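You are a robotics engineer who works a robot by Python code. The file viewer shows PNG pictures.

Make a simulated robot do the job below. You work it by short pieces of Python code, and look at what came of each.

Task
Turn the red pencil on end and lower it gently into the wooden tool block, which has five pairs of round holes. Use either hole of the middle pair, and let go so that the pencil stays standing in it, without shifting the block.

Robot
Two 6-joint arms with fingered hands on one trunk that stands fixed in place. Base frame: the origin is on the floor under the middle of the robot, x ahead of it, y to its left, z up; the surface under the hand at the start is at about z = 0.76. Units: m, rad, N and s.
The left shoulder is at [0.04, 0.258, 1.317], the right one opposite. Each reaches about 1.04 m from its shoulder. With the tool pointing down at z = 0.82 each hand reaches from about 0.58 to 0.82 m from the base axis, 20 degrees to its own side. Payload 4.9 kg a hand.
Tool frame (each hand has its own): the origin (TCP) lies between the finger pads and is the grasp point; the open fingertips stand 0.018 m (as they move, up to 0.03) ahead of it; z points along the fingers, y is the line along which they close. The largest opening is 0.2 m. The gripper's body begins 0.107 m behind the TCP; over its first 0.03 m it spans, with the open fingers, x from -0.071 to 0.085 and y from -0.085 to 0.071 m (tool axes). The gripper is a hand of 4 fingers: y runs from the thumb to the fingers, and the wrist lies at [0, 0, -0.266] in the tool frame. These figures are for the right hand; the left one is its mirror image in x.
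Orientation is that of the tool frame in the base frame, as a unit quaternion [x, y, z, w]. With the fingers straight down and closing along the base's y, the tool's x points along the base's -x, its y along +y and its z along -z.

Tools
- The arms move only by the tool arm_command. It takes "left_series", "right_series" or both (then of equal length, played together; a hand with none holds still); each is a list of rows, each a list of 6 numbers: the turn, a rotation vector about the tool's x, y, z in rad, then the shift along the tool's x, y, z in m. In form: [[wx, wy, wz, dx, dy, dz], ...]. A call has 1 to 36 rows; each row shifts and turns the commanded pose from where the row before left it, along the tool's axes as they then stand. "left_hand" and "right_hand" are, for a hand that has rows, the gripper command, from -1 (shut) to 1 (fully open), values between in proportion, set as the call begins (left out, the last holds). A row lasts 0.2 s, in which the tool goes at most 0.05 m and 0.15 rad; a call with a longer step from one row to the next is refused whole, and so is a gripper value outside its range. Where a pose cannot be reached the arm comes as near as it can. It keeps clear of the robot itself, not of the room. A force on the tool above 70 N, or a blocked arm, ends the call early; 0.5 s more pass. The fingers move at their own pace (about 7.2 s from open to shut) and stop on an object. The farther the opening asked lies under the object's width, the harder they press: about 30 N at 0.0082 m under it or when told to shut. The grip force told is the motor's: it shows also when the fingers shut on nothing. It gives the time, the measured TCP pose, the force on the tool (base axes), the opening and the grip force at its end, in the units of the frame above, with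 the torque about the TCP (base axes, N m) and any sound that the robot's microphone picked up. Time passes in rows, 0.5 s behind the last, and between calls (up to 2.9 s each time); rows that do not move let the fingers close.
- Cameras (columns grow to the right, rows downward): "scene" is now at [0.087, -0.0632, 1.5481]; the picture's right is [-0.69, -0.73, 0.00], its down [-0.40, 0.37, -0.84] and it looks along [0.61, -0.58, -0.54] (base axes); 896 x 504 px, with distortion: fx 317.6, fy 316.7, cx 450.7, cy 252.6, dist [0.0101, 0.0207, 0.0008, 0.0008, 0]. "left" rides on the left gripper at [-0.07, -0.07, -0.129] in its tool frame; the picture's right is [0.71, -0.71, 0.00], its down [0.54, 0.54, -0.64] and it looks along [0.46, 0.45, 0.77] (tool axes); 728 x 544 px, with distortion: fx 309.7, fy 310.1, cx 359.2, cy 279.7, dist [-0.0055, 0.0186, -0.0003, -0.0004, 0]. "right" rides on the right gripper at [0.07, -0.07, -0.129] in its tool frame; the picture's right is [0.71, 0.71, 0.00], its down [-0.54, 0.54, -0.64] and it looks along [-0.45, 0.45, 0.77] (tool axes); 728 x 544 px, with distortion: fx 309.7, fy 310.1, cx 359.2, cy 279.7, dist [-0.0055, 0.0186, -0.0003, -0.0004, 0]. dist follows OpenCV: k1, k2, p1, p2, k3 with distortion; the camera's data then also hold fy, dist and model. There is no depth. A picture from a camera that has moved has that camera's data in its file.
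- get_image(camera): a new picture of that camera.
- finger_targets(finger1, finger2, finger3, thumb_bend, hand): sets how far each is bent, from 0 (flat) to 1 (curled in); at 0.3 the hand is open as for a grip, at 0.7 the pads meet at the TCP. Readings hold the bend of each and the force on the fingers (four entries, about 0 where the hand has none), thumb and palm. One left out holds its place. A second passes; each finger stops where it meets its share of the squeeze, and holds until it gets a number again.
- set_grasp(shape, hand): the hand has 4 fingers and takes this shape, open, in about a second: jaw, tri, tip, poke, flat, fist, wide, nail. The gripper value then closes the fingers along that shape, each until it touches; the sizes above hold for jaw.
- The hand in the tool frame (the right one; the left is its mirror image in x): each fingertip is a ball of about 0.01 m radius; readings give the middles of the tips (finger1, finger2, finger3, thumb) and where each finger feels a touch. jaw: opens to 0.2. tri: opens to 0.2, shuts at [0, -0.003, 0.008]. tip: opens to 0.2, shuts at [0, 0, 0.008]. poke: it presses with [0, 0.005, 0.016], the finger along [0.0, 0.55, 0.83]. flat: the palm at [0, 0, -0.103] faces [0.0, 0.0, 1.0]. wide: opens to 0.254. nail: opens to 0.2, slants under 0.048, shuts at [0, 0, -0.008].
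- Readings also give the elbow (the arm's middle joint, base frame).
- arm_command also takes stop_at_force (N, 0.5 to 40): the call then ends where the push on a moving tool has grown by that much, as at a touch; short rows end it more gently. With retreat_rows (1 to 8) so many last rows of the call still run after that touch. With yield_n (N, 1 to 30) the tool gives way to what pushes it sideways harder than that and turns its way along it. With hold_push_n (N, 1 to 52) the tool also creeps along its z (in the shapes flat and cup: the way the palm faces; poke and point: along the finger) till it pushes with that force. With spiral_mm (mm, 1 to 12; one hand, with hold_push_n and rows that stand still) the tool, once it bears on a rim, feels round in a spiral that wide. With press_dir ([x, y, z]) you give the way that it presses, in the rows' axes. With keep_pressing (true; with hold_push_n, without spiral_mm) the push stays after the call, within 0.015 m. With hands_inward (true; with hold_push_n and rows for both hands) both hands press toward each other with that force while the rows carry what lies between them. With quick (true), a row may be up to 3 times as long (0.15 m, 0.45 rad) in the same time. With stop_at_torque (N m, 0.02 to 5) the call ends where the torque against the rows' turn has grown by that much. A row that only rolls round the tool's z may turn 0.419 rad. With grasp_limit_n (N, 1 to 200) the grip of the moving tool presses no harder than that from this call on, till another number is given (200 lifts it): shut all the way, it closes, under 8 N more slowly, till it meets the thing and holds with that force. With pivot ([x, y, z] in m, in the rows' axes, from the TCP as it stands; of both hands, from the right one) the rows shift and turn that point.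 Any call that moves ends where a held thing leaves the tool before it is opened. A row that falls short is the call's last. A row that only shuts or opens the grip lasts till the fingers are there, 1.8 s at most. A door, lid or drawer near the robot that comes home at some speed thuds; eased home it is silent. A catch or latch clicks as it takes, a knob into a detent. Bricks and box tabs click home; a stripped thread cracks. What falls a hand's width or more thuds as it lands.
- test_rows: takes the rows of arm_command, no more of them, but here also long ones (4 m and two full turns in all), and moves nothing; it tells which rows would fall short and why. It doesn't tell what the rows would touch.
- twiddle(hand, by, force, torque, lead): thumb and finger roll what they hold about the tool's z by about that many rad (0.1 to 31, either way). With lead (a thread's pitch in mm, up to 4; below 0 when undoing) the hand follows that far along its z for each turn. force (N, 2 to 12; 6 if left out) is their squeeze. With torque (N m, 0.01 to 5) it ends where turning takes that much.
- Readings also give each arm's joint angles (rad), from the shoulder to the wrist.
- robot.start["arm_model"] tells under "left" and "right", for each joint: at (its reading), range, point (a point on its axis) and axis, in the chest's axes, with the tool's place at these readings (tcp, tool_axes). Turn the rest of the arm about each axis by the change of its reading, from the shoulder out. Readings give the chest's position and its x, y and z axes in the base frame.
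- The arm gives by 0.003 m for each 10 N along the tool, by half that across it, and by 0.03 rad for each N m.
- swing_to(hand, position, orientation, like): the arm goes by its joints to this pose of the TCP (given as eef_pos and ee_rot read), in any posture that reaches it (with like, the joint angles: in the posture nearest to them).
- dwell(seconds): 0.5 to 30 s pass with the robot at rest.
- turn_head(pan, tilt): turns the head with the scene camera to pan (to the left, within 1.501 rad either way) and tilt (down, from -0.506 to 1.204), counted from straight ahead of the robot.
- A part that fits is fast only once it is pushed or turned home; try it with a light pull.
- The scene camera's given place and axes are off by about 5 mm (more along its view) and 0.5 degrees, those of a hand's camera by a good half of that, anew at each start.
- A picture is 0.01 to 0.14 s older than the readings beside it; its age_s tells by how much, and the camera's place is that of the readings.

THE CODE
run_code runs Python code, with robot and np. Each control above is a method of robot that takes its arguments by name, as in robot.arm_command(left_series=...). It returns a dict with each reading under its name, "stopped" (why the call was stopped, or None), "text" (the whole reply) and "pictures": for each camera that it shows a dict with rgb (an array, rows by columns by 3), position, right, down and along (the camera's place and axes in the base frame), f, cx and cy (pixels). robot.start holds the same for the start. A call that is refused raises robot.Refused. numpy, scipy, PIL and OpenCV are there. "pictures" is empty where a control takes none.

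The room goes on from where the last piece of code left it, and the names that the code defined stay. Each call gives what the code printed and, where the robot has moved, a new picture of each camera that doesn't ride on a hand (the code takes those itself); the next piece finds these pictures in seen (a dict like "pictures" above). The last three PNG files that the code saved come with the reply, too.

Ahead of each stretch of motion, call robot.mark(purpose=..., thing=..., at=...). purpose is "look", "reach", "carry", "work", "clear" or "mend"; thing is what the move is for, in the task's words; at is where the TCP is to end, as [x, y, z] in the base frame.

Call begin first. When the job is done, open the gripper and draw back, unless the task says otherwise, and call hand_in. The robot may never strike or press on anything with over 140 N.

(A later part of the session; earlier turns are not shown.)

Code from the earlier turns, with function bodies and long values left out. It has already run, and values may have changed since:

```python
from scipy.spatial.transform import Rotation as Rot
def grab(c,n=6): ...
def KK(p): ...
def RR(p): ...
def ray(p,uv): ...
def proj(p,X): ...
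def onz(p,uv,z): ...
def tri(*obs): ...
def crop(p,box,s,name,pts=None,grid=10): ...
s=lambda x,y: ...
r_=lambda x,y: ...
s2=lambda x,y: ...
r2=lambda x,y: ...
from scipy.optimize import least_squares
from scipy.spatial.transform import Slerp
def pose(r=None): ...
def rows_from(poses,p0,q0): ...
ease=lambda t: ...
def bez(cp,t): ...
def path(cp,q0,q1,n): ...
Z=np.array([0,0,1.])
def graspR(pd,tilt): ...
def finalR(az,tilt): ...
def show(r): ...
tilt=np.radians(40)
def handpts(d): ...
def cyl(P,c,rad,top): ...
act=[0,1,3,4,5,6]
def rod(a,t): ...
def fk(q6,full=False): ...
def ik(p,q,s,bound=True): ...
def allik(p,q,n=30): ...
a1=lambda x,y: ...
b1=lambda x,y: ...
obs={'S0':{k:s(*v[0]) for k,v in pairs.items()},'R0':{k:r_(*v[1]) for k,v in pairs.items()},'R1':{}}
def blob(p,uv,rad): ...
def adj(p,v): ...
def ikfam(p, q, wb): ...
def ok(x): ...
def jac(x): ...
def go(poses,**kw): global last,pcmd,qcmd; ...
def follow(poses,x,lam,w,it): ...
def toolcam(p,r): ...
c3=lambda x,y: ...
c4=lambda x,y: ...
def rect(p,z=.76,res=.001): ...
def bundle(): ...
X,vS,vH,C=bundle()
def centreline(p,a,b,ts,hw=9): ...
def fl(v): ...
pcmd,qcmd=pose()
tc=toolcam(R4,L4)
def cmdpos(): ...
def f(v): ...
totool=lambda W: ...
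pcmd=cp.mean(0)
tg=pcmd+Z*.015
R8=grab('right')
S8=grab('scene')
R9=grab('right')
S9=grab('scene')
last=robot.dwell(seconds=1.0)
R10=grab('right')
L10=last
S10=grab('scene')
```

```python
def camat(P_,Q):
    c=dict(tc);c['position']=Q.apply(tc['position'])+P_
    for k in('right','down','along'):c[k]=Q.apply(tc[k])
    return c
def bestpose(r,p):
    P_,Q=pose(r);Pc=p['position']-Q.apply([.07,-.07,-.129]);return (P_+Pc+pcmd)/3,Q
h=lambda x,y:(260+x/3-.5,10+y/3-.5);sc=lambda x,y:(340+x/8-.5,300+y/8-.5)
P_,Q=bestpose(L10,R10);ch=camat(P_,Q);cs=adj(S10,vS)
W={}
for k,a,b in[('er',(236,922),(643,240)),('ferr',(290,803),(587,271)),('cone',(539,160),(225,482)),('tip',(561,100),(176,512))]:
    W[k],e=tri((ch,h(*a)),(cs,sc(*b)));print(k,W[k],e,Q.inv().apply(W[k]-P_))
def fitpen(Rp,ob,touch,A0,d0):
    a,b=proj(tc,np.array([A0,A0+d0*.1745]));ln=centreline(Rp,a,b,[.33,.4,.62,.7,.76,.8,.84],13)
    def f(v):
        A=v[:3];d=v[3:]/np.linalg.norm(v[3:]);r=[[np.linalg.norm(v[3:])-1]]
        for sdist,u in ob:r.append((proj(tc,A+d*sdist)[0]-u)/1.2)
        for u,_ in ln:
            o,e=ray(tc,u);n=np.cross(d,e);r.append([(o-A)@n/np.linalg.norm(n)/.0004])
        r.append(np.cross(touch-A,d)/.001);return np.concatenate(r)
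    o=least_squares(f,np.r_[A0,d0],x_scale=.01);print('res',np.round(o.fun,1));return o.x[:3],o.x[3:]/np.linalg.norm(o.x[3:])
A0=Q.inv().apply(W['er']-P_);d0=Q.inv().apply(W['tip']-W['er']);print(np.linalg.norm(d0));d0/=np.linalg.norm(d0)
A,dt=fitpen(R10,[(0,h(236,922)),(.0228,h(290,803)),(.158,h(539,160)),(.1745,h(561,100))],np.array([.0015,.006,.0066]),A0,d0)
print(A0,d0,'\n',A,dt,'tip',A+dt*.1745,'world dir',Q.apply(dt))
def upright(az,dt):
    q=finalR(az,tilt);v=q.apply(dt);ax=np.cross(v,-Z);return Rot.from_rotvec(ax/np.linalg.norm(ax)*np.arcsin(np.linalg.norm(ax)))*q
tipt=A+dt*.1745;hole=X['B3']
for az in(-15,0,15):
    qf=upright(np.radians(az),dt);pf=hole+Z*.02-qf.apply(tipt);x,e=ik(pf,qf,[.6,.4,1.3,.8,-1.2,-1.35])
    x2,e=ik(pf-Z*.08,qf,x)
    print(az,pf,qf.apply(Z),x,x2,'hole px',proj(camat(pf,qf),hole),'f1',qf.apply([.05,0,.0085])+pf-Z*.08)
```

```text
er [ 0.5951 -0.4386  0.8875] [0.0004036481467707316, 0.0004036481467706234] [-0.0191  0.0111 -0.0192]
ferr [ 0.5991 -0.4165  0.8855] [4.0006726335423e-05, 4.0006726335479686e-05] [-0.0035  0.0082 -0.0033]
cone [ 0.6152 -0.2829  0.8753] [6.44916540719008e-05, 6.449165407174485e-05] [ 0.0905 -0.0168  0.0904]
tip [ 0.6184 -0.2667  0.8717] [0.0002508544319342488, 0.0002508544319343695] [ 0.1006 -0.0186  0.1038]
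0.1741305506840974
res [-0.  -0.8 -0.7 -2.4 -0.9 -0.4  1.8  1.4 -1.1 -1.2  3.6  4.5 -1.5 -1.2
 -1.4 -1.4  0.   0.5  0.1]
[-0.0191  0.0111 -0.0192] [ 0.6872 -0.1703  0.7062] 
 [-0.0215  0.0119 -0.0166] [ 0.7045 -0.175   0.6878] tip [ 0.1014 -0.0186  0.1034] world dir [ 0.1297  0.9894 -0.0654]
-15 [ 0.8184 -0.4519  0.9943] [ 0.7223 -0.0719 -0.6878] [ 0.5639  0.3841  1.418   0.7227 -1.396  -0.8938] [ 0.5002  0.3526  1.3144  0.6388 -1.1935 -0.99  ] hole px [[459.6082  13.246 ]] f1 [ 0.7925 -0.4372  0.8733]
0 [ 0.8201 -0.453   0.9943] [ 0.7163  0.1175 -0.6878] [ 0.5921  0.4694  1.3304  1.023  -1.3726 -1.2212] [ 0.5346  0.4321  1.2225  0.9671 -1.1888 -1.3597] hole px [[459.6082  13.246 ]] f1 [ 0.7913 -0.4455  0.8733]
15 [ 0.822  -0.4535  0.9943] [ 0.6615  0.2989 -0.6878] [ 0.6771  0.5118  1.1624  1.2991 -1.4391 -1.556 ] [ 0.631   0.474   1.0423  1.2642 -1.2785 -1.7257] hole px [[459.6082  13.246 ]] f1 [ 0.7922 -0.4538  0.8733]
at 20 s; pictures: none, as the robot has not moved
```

```python
dt=(dt+d0)/np.linalg.norm(dt+d0);tipt=np.array([.101,-.0186,.1036])
qf=upright(0,dt);pf=hole+Z*.015-qf.apply(tipt)
n=24;sl=Slerp([0,1],Rot.concatenate([qcmd,qf]));pa=[]
for i in range(1,n+1):
    t=i/n;pa.append((bez([pcmd,pcmd+Z*.13,pf+Z*.09,pf],ease(t)),sl(ease(np.clip((t-.12)/.78,0,1)))))
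x=np.array(last['right_joint angles'])[act];bad=False
for p,q in pa[1::2]:
    x,e=ik(p,q,x);pen=q.apply([tipt-dt*s_ for s_ in np.linspace(0,.174,15)])+p;Pw=q.apply(handpts(.075))+p
    c=[cyl(pen,[.61,-.353],.045,.861),cyl(pen,[.84,-.457],.11,.829),cyl(Pw,[.535,-.612],.07,.895)-.014]
    print(p,pen[0],np.round(c,3),np.round(x,2));bad|=e>1e-3 or min(c)<.007
t=robot.test_rows(right_series=rows_from(pa,pcmd,qcmd))['text'];print(t)
assert t.startswith('every') and not bad
robot.mark(purpose='carry',thing='red pencil',at=pf.tolist())
go(pa)
R11=grab('right');L11=last;S11=grab('scene')
crop(R11,(260,0,560,340),3,'b.png',proj(tc,np.array([tipt])))
crop(S11,(340,220,440,340),9,'a.png')
```

```text
[ 0.594  -0.4095  0.8935] [ 0.6204 -0.2668  0.879 ] [0.022 0.148 0.025] [ 0.29  0.73  1.4   2.   -1.9   0.87]
[ 0.5973 -0.4101  0.9136] [ 0.6219 -0.2672  0.8976] [0.041 0.155 0.032] [ 0.31  0.74  1.43  2.02 -1.94  0.9 ]
[ 0.6086 -0.4123  0.9416] [ 0.6223 -0.2694  0.9156] [0.061 0.163 0.049] [ 0.36  0.74  1.46  1.99 -2.01  0.87]
[ 0.6317 -0.4167  0.972 ] [ 0.6285 -0.2778  0.9275] [0.073 0.17  0.086] [ 0.46  0.69  1.47  1.91 -2.12  0.77]
[ 0.6661 -0.4232  0.9997] [ 0.6462 -0.2965  0.9301] [0.073 0.166 0.123] [ 0.56  0.63  1.46  1.77 -2.19  0.56]
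[ 0.7076 -0.431   1.02  ] [ 0.677  -0.3261  0.9235] [0.068 0.137 0.131] [ 0.64  0.56  1.43  1.56 -2.15  0.22]
[ 0.7491 -0.4389  1.0303] [ 0.7175 -0.3622  0.9103] [0.08  0.093 0.157] [ 0.68  0.51  1.4   1.34 -1.99 -0.19]
[ 0.7835 -0.4454  1.0298] [ 0.7599 -0.3974  0.8941] [0.116 0.065 0.187] [ 0.68  0.48  1.37  1.17 -1.79 -0.59]
[ 0.8066 -0.4498  1.0205] [ 0.7951 -0.4251  0.8772] [0.155 0.048 0.203] [ 0.65  0.47  1.35  1.07 -1.59 -0.92]
[ 0.8179 -0.4519  1.0067] [ 0.8167 -0.4416  0.8612] [0.18  0.032 0.191] [ 0.62  0.47  1.34  1.04 -1.45 -1.14]
[ 0.8212 -0.4526  0.9943] [ 0.823  -0.4459  0.8486] [0.187 0.02  0.185] [ 0.61  0.46  1.32  1.02 -1.39 -1.22]
[ 0.8215 -0.4526  0.9892] [ 0.8233 -0.446   0.8435] [0.188 0.014 0.183] [ 0.6   0.46  1.31  1.02 -1.38 -1.23]
every row is in reach
right fingertips at the last pose, as now bent (base frame): [[0.792, -0.445, 0.948], [0.83, -0.436, 0.985], [0.863, -0.458, 1.018], [0.826, -0.456, 0.984]]
Traceback (most recent call last):
  File "code33", line 14, in <module>
    go(pa)
    ~~^^^^
  File "code15", line 3, in go
    last=robot.arm_command(right_series=rows_from(poses,pcmd,qcmd),**kw)
Refused: row 10 steps farther than a row can; nothing moved
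at 20 s; pictures: scene
```

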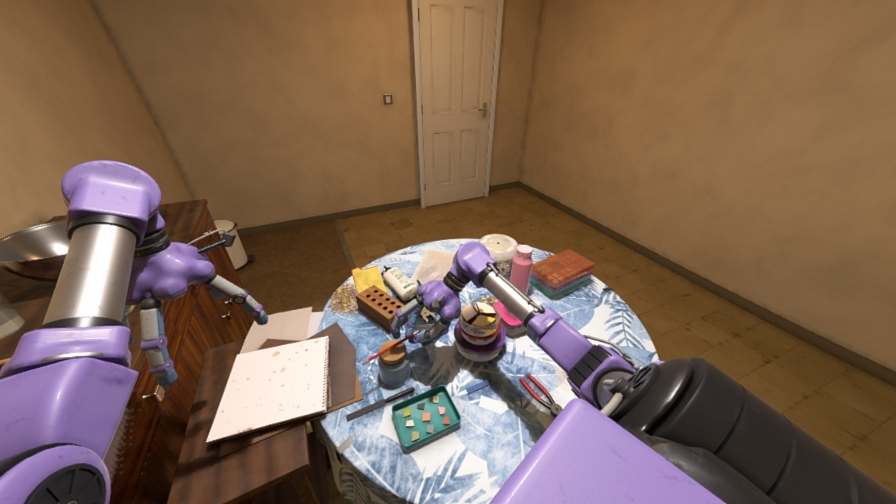

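```python
n=30;pa=[]
for i in range(1,n+1):
    t=i/n;pa.append((bez([pcmd,pcmd+Z*.13,pf+Z*.09,pf],ease(t)),sl(ease(np.clip((t-.10)/.82,0,1)))))
rw=np.array(rows_from(pa,pcmd,qcmd));print(np.linalg.norm(rw[:,:3],axis=1).max())
robot.mark(purpose='carry',thing='red pencil',at=pf.tolist())
go(pa)
R11=grab('right');L11=last;S11=grab('scene')
crop(R11,(260,0,560,340),3,'b.png',proj(tc,np.array([tipt])))
crop(S11,(340,220,440,340),9,'a.png')
```

```text
0.1301073628046717
stopped None
  time_s 26.1
  right_eef_pos [0.8202, -0.4532, 0.9879]
  right_ee_rot [0.039, 0.921, 0.078, 0.38]
  right_wrist_force [-0.2, -0.3, -0.2]
  right_torque [0.01, -0.01, 0.01]
  right_width 0.0348
  right_finger_force 7.0
  right_shape fingers
  right_bend [0.54, 0.66, 0.54, 0.76]
  right_finger forces [0.1, 6.5, 0.1, 0.1, 6.7, 0.0]
  right_fingertips [[0.0501, 0.0006, 0.0085], [-0.0014, 0.0164, 0.0106], [-0.0504, -0.0002, 0.0087], [0.0004, -0.0047, 0.0064]]
  right_touch [None, [0.0008, 0.0096, 0.0072], None, [0.0019, 0.0036, 0.0063]]
  right_joint angles [0.597, 0.463, 0.0, 1.318, 1.018, -1.379, -1.22]
  right_elbow [0.2554, -0.4249, 1.0585]
  right joints allow a turn about the tool's z of [4.189, -1.745]
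  err [-0.0013 -0.0006 -0.0013] [0.0031 0.0021 0.004 ]
at 26 s; pictures: scene, b.png, a.png
```

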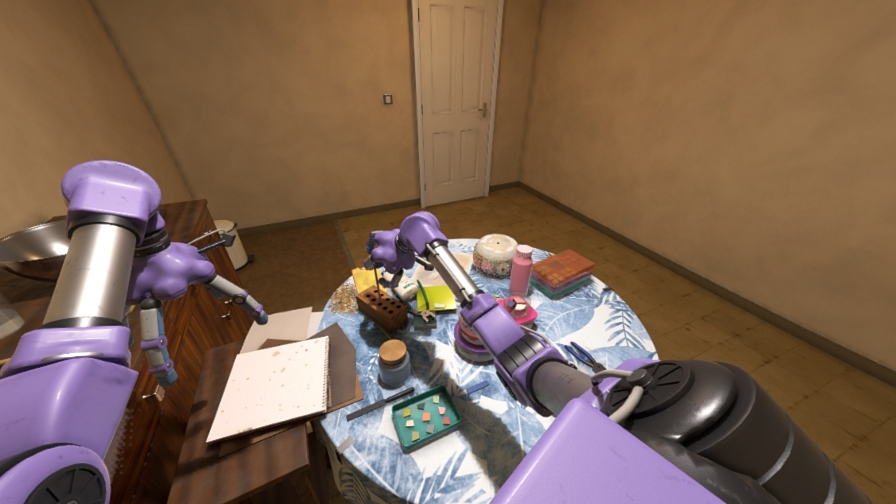

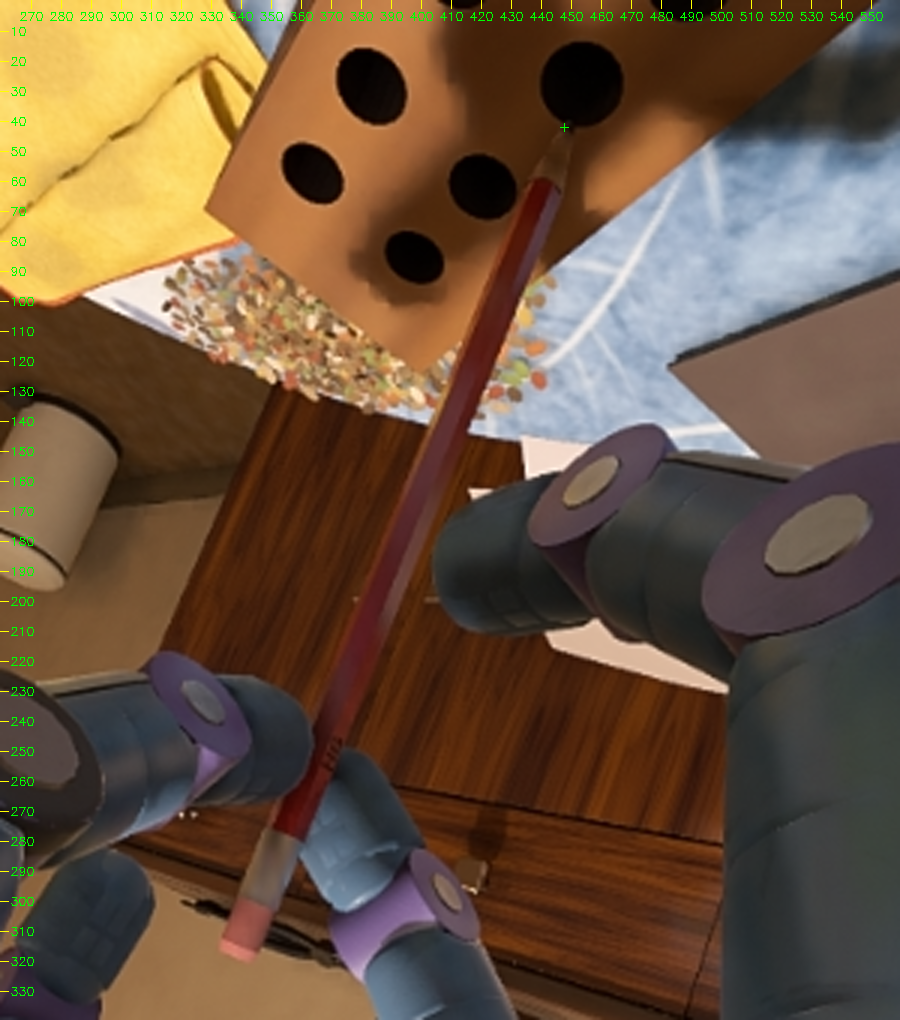

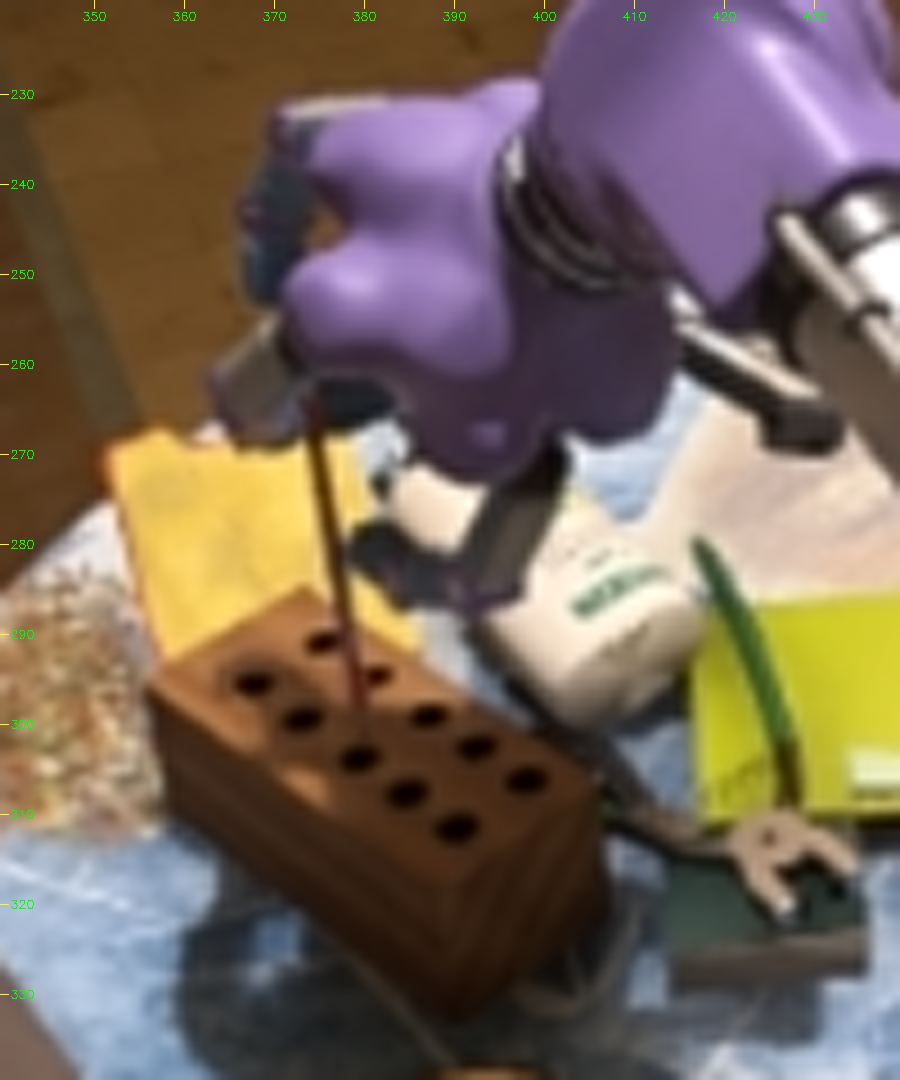

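```python
h=lambda x,y:(260+x/3-.5,y/3-.5);sc=lambda x,y:(340+x/9-.5,220+y/9-.5)
P_,Q=bestpose(L11,R11);ch=camat(P_,Q);cs=adj(S11,vS)
hb={k:blob(R11,proj(ch,X[k])[0],20) for k in('B3','B4','B5','A4','A5')}
for k,u in hb.items():print(k,onz(ch,u,X[k][2])-X[k])
print('hole dia',np.linalg.norm(onz(ch,h(541,84),hole[2])-onz(ch,h(623,84),hole[2])))
oh=onz(ch,hb['B3'],hole[2])-hole;os_=onz(cs,blob(S11,proj(cs,X['B3'])[0],4),hole[2])-hole;print(oh,os_)
# pencil column in the scene picture, by its darkness in green
g=S11['rgb'][...,1].astype(float);pts=[]
for y in(271,272,273,274,275,276,277,284,285,293,297,298):
    xg_=374.5+(y-266)*(379.5-374.5)/(298-266);xs=np.arange(int(round(xg_))-2,int(round(xg_))+3);v=g[y,xs];w=np.clip(1-v/np.linspace(v[0],v[-1],5),0,None);pts.append(((xs*w).sum()/w.sum(),y))
pts=np.array(pts);print(pts.T);co=np.polyfit(pts[:,1],pts[:,0],1)
def plane(c,a,b,o_):
    o,d1=ray(c,a);_,d2=ray(c,b);n=np.cross(d1,d2);n/=np.linalg.norm(n);return n,n@(o-o_)
n1,k1=plane(ch,h(291,833),h(546,184),oh);n2,k2=plane(cs,(np.polyval(co,270),270),(np.polyval(co,300),300),os_)
for z in(hole[2],hole[2]+.15):print(np.linalg.solve([n1,n2,Z],[k1,k2,z])-hole)
print('by hand model',Q.apply(tipt)+P_-hole-oh,Q.apply([.0014,.0066,.0067])+P_-hole-oh)
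crop(S11,(365,262,395,312),20,'a.png',list(pts)+list(proj(cs,np.array([hole+os_+Z*z for z in(0,.02,.04,.1)]))),5)
```

```text
B3 [0.0018 0.0013 0.    ]
B4 [0.0017 0.0013 0.    ]
B5 [0.0017 0.0011 0.    ]
A4 [0.0019 0.001  0.    ]
A5 [0.0019 0.0013 0.    ]
hole dia 0.016733749876955004
[0.0018 0.0013 0.    ] [-0.0002  0.0001  0.    ]
[[374.9577 375.1024 375.4316 375.5412 375.6937 375.8495 375.9932 377.1646
  377.3591 378.6591 379.3079 379.6438]
 [271.     272.     273.     274.     275.     276.     277.     284.
  285.     293.     297.     298.    ]]
[-0.0043 -0.0017  0.    ]
[-0.0025 -0.0003  0.15  ]
by hand model [-0.0027 -0.0015  0.014 ] [-0.0002 -0.0008  0.1552]
at 26 s; pictures: a.png
```

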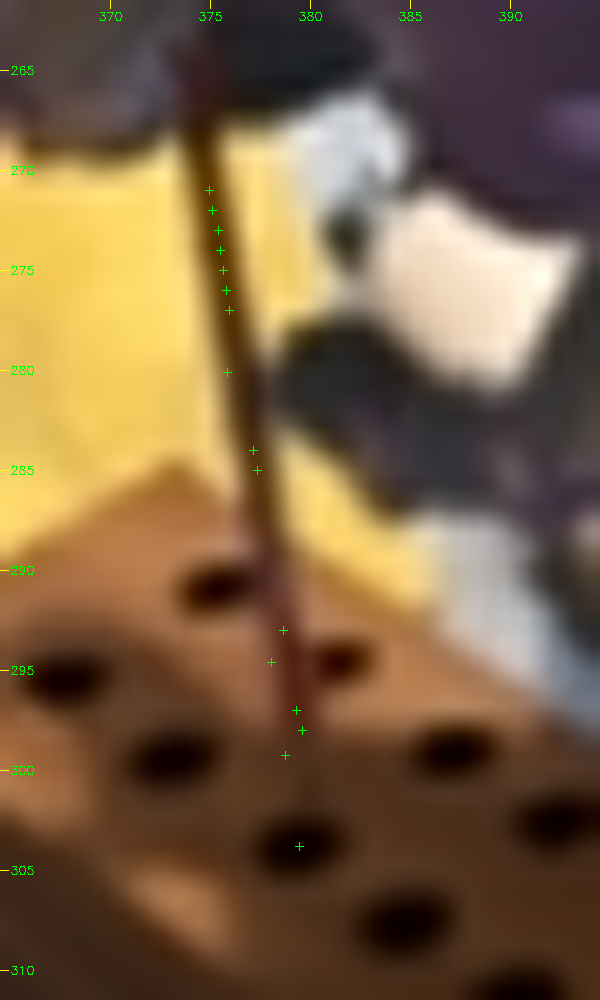

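```python
ptop=pcmd.copy();cor=np.array([.003,.0014,0])
dz=np.cumsum([.002,.004,.005,.005,.005,.005,.005,.005,.004,.003,.002]+[.0015]*24)
pa=[(ptop+cor*min(1,(i+1)/3)-Z*d,qcmd) for i,d in enumerate(dz)]
robot.mark(purpose='carry',thing='red pencil',at=pa[-1][0].tolist())
go(pa,stop_at_force=1.5)
print([l for l in last['text'].split('\n') if not l.startswith(('left','right_','chest','head'))])
print('depth',ptop[2]-pose()[0][2]-.014)
R12=grab('right');L12=last;S12=grab('scene')
crop(R12,(260,0,560,340),3,'b.png',proj(tc,np.array([tipt])))
crop(S12,(340,220,440,340),9,'a.png')
```

```text
stopped stopped in row 15 (right hand): the held thing left the tool; the commanded pose is now the measured one
  time_s 29.4
  right_eef_pos [0.8255, -0.4509, 0.9379]
  right_ee_rot [0.039, 0.921, 0.078, 0.38]
  right_wrist_force [0.3, -0.7, 0.0]
  right_torque [0.02, -0.04, 0.03]
  right_width 0.035
  right_finger_force 0.0
  right_shape fingers
  right_bend [0.54, 0.7, 0.54, 0.73]
  right_finger forces [0.0, 0.0, 0.0, 0.1, 0.1, 0.0]
  right_fingertips [[0.0501, 0.0006, 0.0085], [-0.001, 0.0113, 0.0081], [-0.0504, -0.0002, 0.0087], [-0.001, -0.005, 0.0048]]
  right_joint angles [0.571, 0.433, 0.0, 1.236, 0.972, -1.262, -1.311]
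  right_elbow [0.2507, -0.4177, 1.0474]
  right joints allow a turn about the tool's z of [4.189, -1.571]
  err [0.001  0.0003 0.0297] [0.0031 0.0021 0.004 ]
['time_s: 29.4', "right joints allow a turn about the tool's z of: [4.189, -1.571]", 'stopped in row 15 (right hand): the held thing left the tool; the commanded pose is now the measured one']
depth 0.037309829264828856
at 29 s; pictures: scene, b.png, a.png
```

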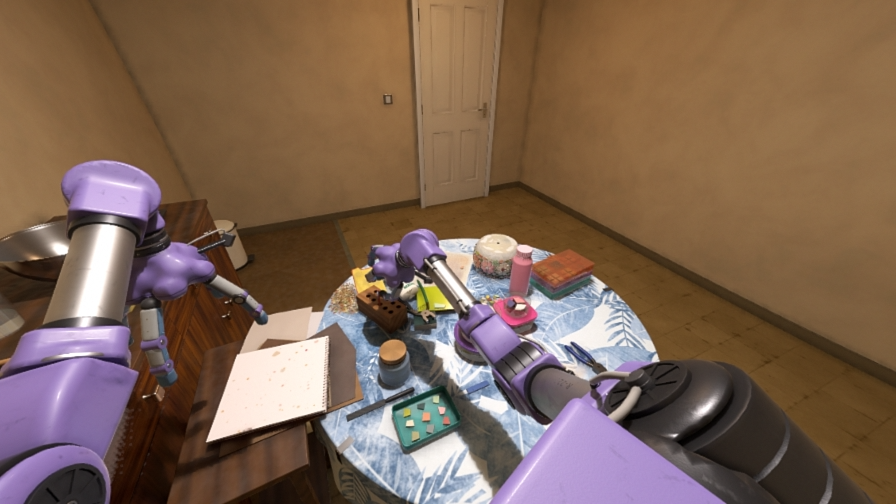

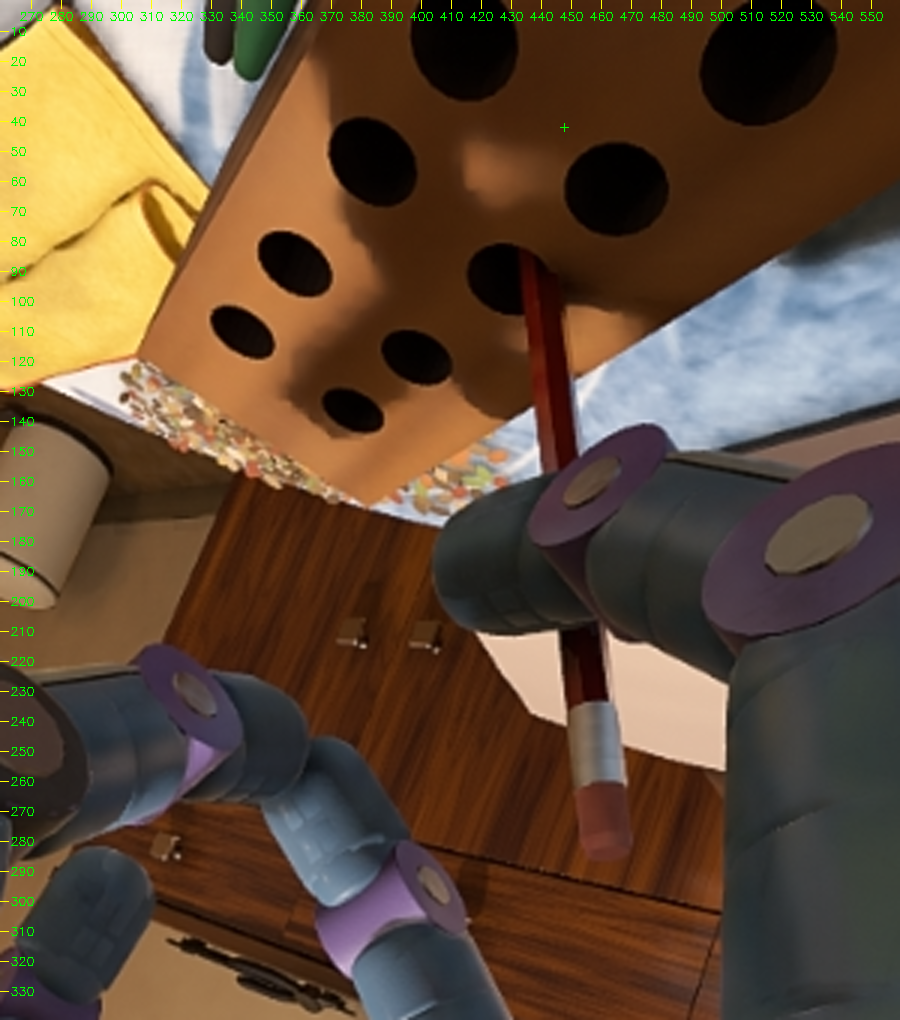

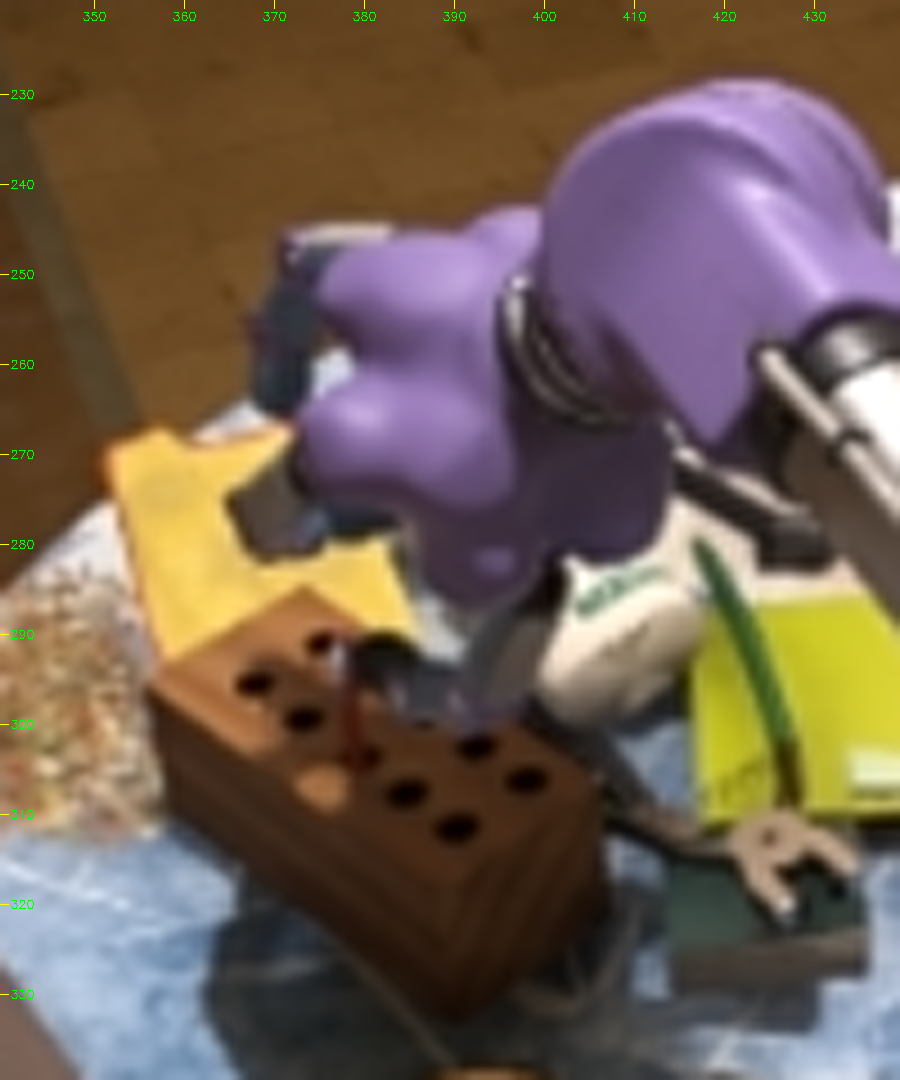

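```python
pcmd,qcmd=pose()
P_,Q=bestpose(L12,R12);ch=camat(P_,Q);cs=adj(S12,vS)
hb={k:blob(R12,proj(ch,X[k])[0],24) for k in('B2','B4','B5','A3','A4','A5')}
o=least_squares(lambda v:np.concatenate([proj(ch,X[k]+v)[0]-u for k,u in hb.items()]),np.zeros(3),x_scale=.001);print('block shift seen by hand',o.x,np.round(o.fun,1))
P_=P_-o.x;ch=camat(P_,Q)
for k in('B1','B2','B4','B5','A1'):print(k,np.round(np.array(blob(S12,obs['S0'][k],4))-obs['S0'][k],2),end=' ')
ob=[(0,h(606,850)),(.0093,h(600,783)),(.0228,h(590,703))]
def f(v):
    A=v[:3];d=v[3:]/np.linalg.norm(v[3:]);r=[[np.linalg.norm(v[3:])-1]]
    for sdist,u in ob:r.append((proj(ch,A+d*sdist)[0]-u)/2)
    for c,u,sg in[(ch,h(536,265),.0004),(ch,h(553,400),.0004),(ch,h(582,650),.0004),(cs,sc(353,740),.001),(cs,sc(349,695),.001),(cs,sc(342,655),.001)]:
        o,e=ray(c,u);n=np.cross(d,e);r.append([(o-A)@n/np.linalg.norm(n)/sg])
    B=A+d*(hole[2]-A[2])/d[2];r.append([(np.linalg.norm((B-hole)[:2])-.0043)/.001])
    r.append((proj(cs,A)[0]-sc(340,632))/1.5)
    return np.concatenate(r)
o=least_squares(f,np.r_[hole+[-.02,.02,.11],.2,-.2,-.95],x_scale=.01);print('\n',np.round(o.fun,1))
Ae=o.x[:3];de=o.x[3:]/np.linalg.norm(o.x[3:]);print('eraser',Ae,Ae-hole,'tip',Ae+de*.1745-hole,'lean',np.degrees(np.arccos(-de[2])),'at top',Ae+de*(hole[2]-Ae[2])/de[2]-hole)
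for t_ in Q.apply(last['right_fingertips'])+P_:
    s_=np.clip((t_-Ae)@de,0,.17);print(t_,t_-Ae-de*s_,np.linalg.norm(t_-Ae-de*s_))
print('eraser in tool',Q.inv().apply(Ae-P_))
crop(S12,(360,270,400,315),20,'a.png',proj(cs,np.array([Ae,Ae+de*.1])),5)
```

```text
block shift seen by hand [ 0.005   0.0035 -0.0056] [-0.4 -2.1  1.3 -2.6 -0.9  8.1 -3.8  2.6  2.5 -2.3  2.2 -2.6]
B1 [-0.03  0.04] B2 [-0.11  0.11] B4 [ 0.45 -0.07] B5 [2.15 0.66] A1 [0.06 0.02] 
 [-0.   0.1 -1.2 -0.1  0.5 -0.   0.8 -0.1 -0.4  0.3 -0.3  0.3 -0.2  0.7
 -0.2 -0.9]
eraser [ 0.7756 -0.4212  0.9369] [-0.0476  0.0248  0.1084] tip [ 0.0167 -0.0067 -0.0507] lean 24.258740149820493 at top [-0.0038  0.0033  0.    ]
[ 0.7907 -0.4464  0.9024] [-0.0003 -0.0178  0.0034] 0.018104866632520353
[ 0.8267 -0.4426  0.94  ] [ 0.0438 -0.0179  0.0213] 0.051842058101992244
[ 0.862  -0.4604  0.9719] [ 0.0838 -0.038   0.0414] 0.10085659462935483
[ 0.8242 -0.4591  0.9395] [ 0.0403 -0.0339  0.023 ] 0.05746473006480824
eraser in tool [ 0.0402  0.0313 -0.0233]
at 29 s; pictures: a.png
```

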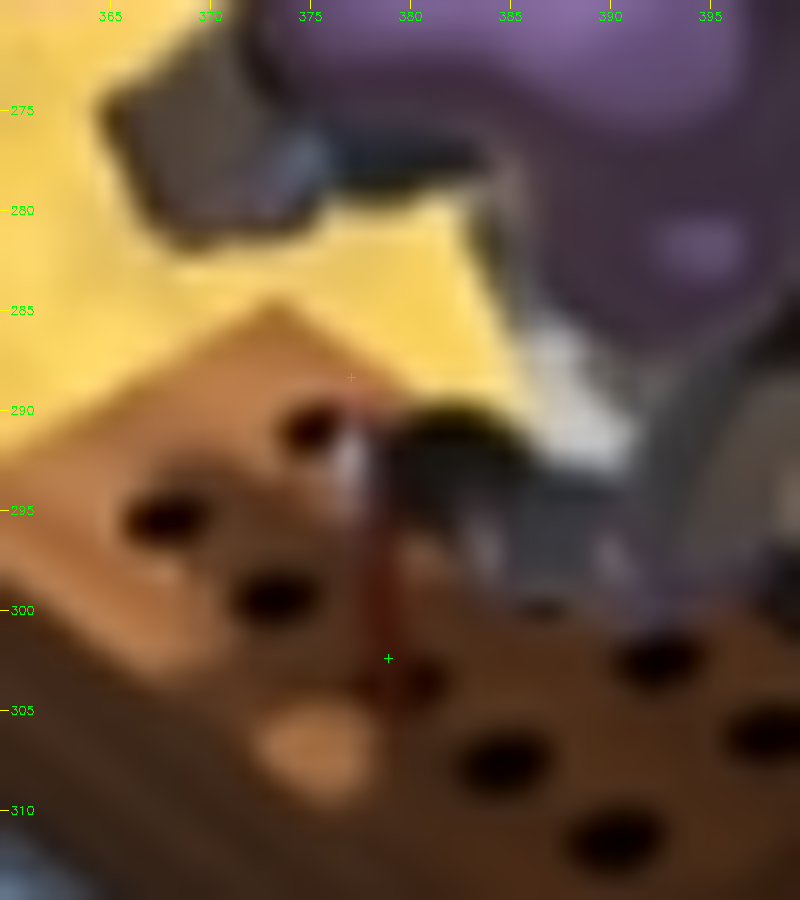

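```python
P_,Q=bestpose(L12,R12);ch=camat(P_,Q)
hb={k:h(*u) for k,u in dict(A5=(242,332),A4=(295,264),A3=(373,162),A2=(464,44),B5=(353,410),B4=(417,357),B2=(616,189),B1=(768,58)).items()}
o=least_squares(lambda v:np.concatenate([proj(ch,X[k]+v)[0]-u for k,u in hb.items()]),np.zeros(3),x_scale=.001);print('block shift seen by hand',o.x,np.round(o.fun,1))
P_=P_-o.x;ch=camat(P_,Q)
o=least_squares(f,np.r_[hole+[-.02,.02,.11],.2,-.2,-.95],x_scale=.01);print(np.round(o.fun,1))
Ae=o.x[:3];de=o.x[3:]/np.linalg.norm(o.x[3:]);print('eraser',Ae,Ae-hole,'tip',Ae+de*.1745-hole,'lean',np.degrees(np.arccos(-de[2])),'at top',Ae+de*(hole[2]-Ae[2])/de[2]-hole)
for t_ in Q.apply(last['right_fingertips'])+P_:
    s_=np.clip((t_-Ae)@de,0,.17);print(t_,t_-Ae-de*s_,np.linalg.norm(t_-Ae-de*s_))
print('eraser in tool',Q.inv().apply(Ae-P_),'tri',tri((ch,h(606,850)),(cs,(377.2,289.8))),tri((ch,h(590,703)),(cs,(377.7,295))))
R13=grab('right');print('change',np.abs(R13['rgb'].astype(float)-R12['rgb']).mean(),R13['age_s'])
q_=dict(R13);q_['rgb']=(255*(R13['rgb']/255.)**.55).astype(np.uint8);crop(q_,(390,60,510,300),5,'a.png',proj(ch,np.array([Ae,hole,Ae+de*.1])))
```

```text
block shift seen by hand [ 0.0014  0.0017 -0.0004] [ 0.  -0.1  0.1 -0.   0.  -0.   0.5 -0.9 -0.2  0.3 -0.2  0.1 -0.   0.2
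 -0.3  0.5]
[ 0.   0.1 -1.  -0.1  0.5 -0.1  0.6 -0.2 -0.5  0.2 -0.3  0.3 -0.2  1.2
 -0.1 -0.4]
eraser [ 0.7769 -0.4217  0.9327] [-0.0464  0.0243  0.1042] tip [ 0.018  -0.0073 -0.0549] lean 24.281314986404453 at top [-0.0042  0.0036  0.    ]
[ 0.7943 -0.4446  0.8972] [ 0.0016 -0.0151  0.0036] 0.015641400059124802
[ 0.8303 -0.4408  0.9347] [ 0.0456 -0.0153  0.0215] 0.05265850845385728
[ 0.8656 -0.4586  0.9666] [ 0.0856 -0.0353  0.0417] 0.10152703419081996
[ 0.8278 -0.4573  0.9342] [ 0.0421 -0.0312  0.0233] 0.05736955907339244
eraser in tool [ 0.0408  0.0291 -0.026 ] tri (array([ 0.7762, -0.4212,  0.9326]), [0.0011981960937794555, 0.0011981960937794472]) (array([ 0.7845, -0.4241,  0.908 ]), [0.00347233980718844, 0.0034723398071883284])
change 2.145373774509804 0.03
at 29 s; pictures: a.png
```

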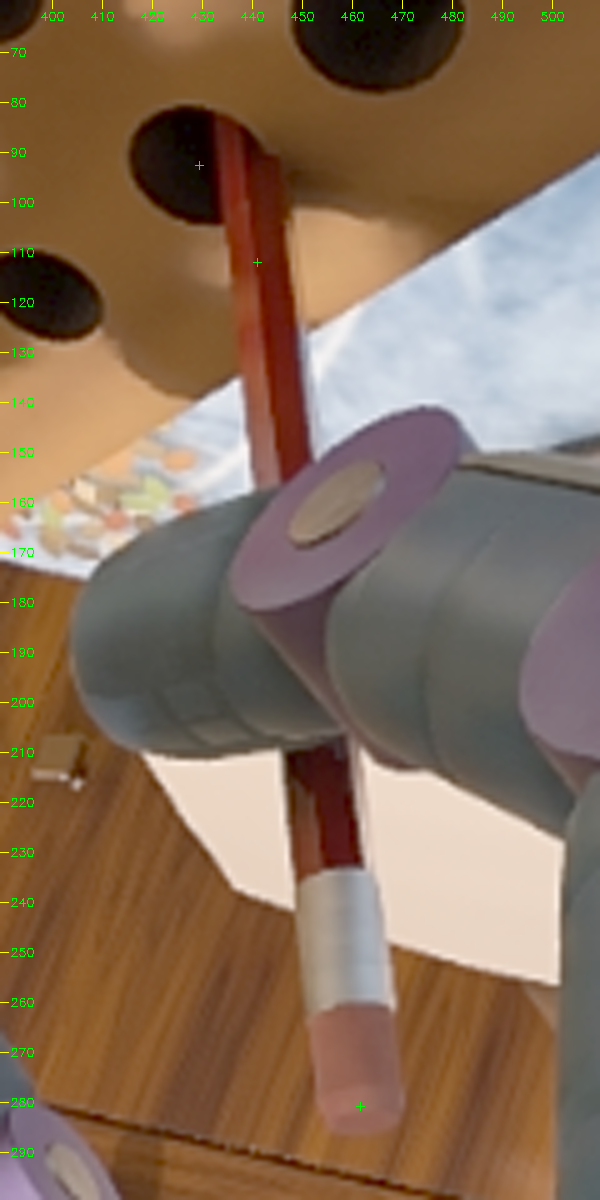

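```python
last=robot.dwell(seconds=1.0);show(last)
R13=grab('right');L13=last;S13=grab('scene')
q_=dict(R13);q_['rgb']=(255*(R13['rgb']/255.)**.55).astype(np.uint8);crop(q_,(300,20,530,320),4,'a.png',proj(ch,np.array([Ae,hole,Ae+de*.1])))
```

```text
stopped None
  time_s 30.4
  right_eef_pos [0.8255, -0.4509, 0.9379]
  right_ee_rot [0.039, 0.921, 0.078, 0.38]
  right_wrist_force [-0.5, 0.3, 0.1]
  right_mean force [-0.05, -0.23, -0.07]
  right_torque [-0.01, 0.02, 0.02]
  right_width 0.0349
  right_finger_force 0.1
  right_shape fingers
  right_bend [0.54, 0.7, 0.54, 0.71]
  right_finger forces [0.0, 0.0, 0.1, 0.0, 0.0, 0.0]
  right_fingertips [[0.0501, 0.0006, 0.0085], [-0.001, 0.0113, 0.0081], [-0.0504, -0.0002, 0.0087], [0.0, -0.0036, 0.0043]]
  right_joint angles [0.571, 0.433, 0.0, 1.236, 0.972, -1.26, -1.312]
  right_elbow [0.2507, -0.4177, 1.0474]
at 30 s; pictures: scene, a.png
```

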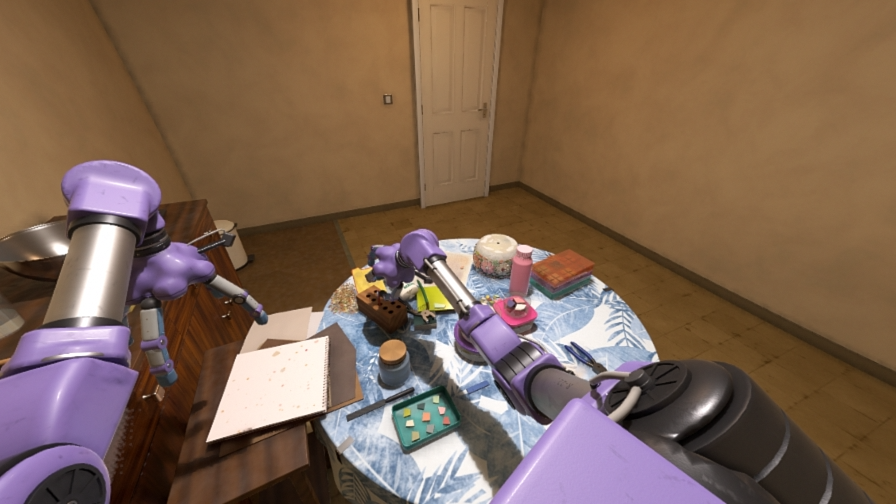

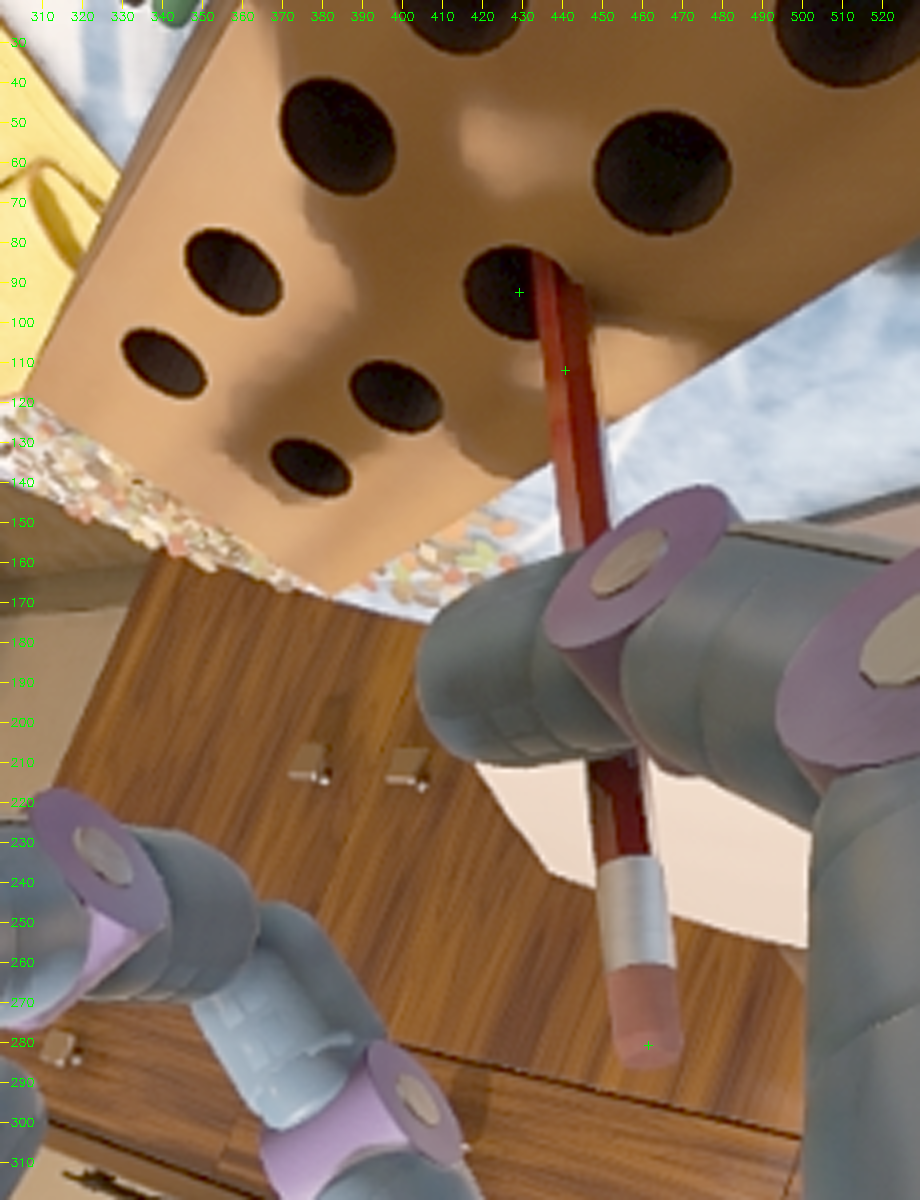

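```python
def minrot(a,b):
    ax=np.cross(a,b);return Rot.from_rotvec(ax/np.linalg.norm(ax)*np.arctan2(np.linalg.norm(ax),a@b))
def lean(deg,az=-13.5):
    a=np.radians(deg);b=np.radians(az);return np.array([np.sin(a)*np.cos(b),np.sin(a)*np.sin(b),-np.cos(a)])
def fingers(ds):
    out=[]
    for a,d in enumerate(ds):
        e=np.array([np.cos(a*np.pi/2),np.sin(a*np.pi/2),0]);ch_=[(.06,-.115),(.082-(.05-d)*.75,-.046),(d+.017,-.006),(d,.008)]
        out.append([e*(r0+(r1-r0)*t)+Z*(z0+(z1-z0)*t) for (r0,z0),(r1,z1) in zip(ch_,ch_[1:]) for t in np.linspace(0,1,8)])
    return np.array(out)
def gaps(p,q,ds,A,d):
    F=fingers(ds);rel=q.apply(F.reshape(-1,3))+p-A
    return np.linalg.norm(rel-np.outer(np.clip(rel@d,0,.17),d),axis=1).reshape(4,-1).min(1)-.0137
pcmd,qcmd=P_.copy(),Q      # hand pose as registered to the block
d_f=lean(4);z_f=lean(14);Rup=minrot(de,d_f);z_g=Rup.inv().apply(z_f)
q2=minrot(Q.apply(Z),z_g)*Q;G=Ae+de*.031;p2=G-q2.apply([0,0,.008])
pa=path([pcmd,pcmd+Q.apply([.012,-.016,0]),pcmd+Q.apply([.04,-.012,-.003]),p2],qcmd,q2,14)
for i,(p,q) in enumerate(pa):
    d=min(.05,.008+.014*.2*i);print(p,gaps(p,q,[.05,d,.05,d],Ae,de))
q3=Rup*q2;G3=hole-Z*.028-d_f*(.1435-.028);p3=G3-q3.apply([0,0,.008])
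print(ik(p2,q2,np.array(last['right_joint angles'])[act]),ik(p3,q3,[.9,.3,.6,.9,-2,-1]))
print(robot.test_rows(right_series=rows_from(pa+[(p2-de*.035,q2),(p3+Z*.035,q3),(p3-Z*.012,q3)],pcmd,qcmd))['text'])
```

```text
[ 0.8234 -0.4534  0.9373] [0.0031 0.0272 0.0869 0.0446]
[ 0.8222 -0.4549  0.9359] [0.0046 0.026  0.086  0.0456]
[ 0.8202 -0.4569  0.9336] [0.0068 0.0238 0.0843 0.0464]
[ 0.8172 -0.4586  0.9307] [0.0095 0.0207 0.0815 0.0467]
[ 0.8134 -0.4596  0.9272] [0.0125 0.0171 0.0776 0.0465]
[ 0.809  -0.4592  0.9235] [0.0156 0.0139 0.0725 0.0456]
[ 0.8041 -0.4573  0.9199] [0.0188 0.0116 0.0665 0.0438]
[ 0.7992 -0.4537  0.9166] [0.0219 0.0071 0.0598 0.0414]
[ 0.7947 -0.4487  0.9141] [0.025  0.0044 0.053  0.0384]
[ 0.7908 -0.4428  0.9123] [0.028  0.0071 0.0468 0.0351]
[ 0.7879 -0.4366  0.9114] [0.0308 0.0134 0.0417 0.0321]
[ 0.7858 -0.431   0.911 ] [0.0332 0.0205 0.0381 0.0299]
[ 0.7846 -0.4271  0.911 ] [0.0349 0.0266 0.0362 0.0292]
[ 0.7842 -0.4256  0.9111] [0.0355 0.0307 0.0355 0.0307]
(array([ 0.5639,  0.2264,  1.3447,  0.492 , -1.6109, -0.9503]), np.float64(6.046978457574023e-12)) (array([ 0.9963,  0.2488,  0.7258,  0.6866, -1.7999, -0.9857]), np.float64(5.985887174530963e-09))
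every row is in reach
right fingertips at the last pose, as now bent (base frame): [[0.769, -0.433, 0.892], [0.82, -0.433, 0.904], [0.864, -0.453, 0.916], [0.815, -0.447, 0.908]]
at 30 s; pictures: scene
```

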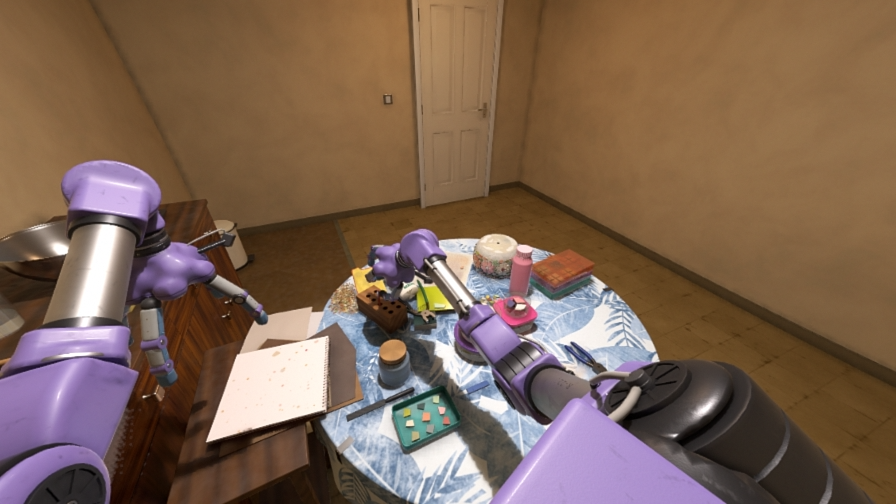

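```python
pa=path([pcmd,pcmd+Q.apply([.008,-.008,0]),pcmd+Q.apply([.03,.006,-.003]),p2],qcmd,q2,14)
gs=np.array([gaps(p,q,[.05,min(.05,.008+.0028*i)]*2,Ae,de) for i,(p,q) in enumerate(pa)]);print(gs.min(1))
assert gs.min()>.0025
robot.mark(purpose='mend',thing='red pencil',at=p2.tolist())
go(pa,right_hand=-0.2,grasp_limit_n=6)
R14=grab('right');L14=last;S14=grab('scene')
def bright(p):
    q_=dict(p);q_['rgb']=(255*(p['rgb']/255.)**.6).astype(np.uint8);return q_
crop(bright(R14),(220,20,520,340),4,'a.png',proj(camat(pcmd,pose()[1]),np.array([Ae,hole,G])))
```

```text
[0.0028 0.0035 0.0042 0.0049 0.0057 0.007  0.0094 0.0131 0.0131 0.0148
 0.0186 0.0231 0.0273 0.0307]
stopped None
  time_s 33.5
  right_eef_pos [0.7853, -0.4247, 0.9108]
  right_ee_rot [0.097, 0.951, -0.081, 0.283]
  right_wrist_force [0.7, 0.7, -0.4]
  right_torque [0.03, 0.0, 0.01]
  right_width 0.0799
  right_finger_force 0.1
  right_shape jaw
  right_bend [0.54, 0.54, 0.54, 0.54]
  right_finger forces [0.0, 0.0, 0.0, 0.0, 0.0, 0.0]
  right_fingertips [[0.0492, 0.0003, 0.0083], [-0.0001, 0.0498, 0.0072], [-0.0486, -0.0006, 0.0073], [0.0003, -0.05, 0.0077]]
  right_joint angles [0.564, 0.227, 0.0, 1.344, 0.496, -1.607, -0.953]
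  right_elbow [0.2611, -0.3434, 1.0259]
  right joints allow a turn about the tool's z of [3.84, -1.92]
  err [ 0.0011  0.0009 -0.0003] [-0.0045 -0.003  -0.0011]
at 34 s; pictures: scene, a.png
```

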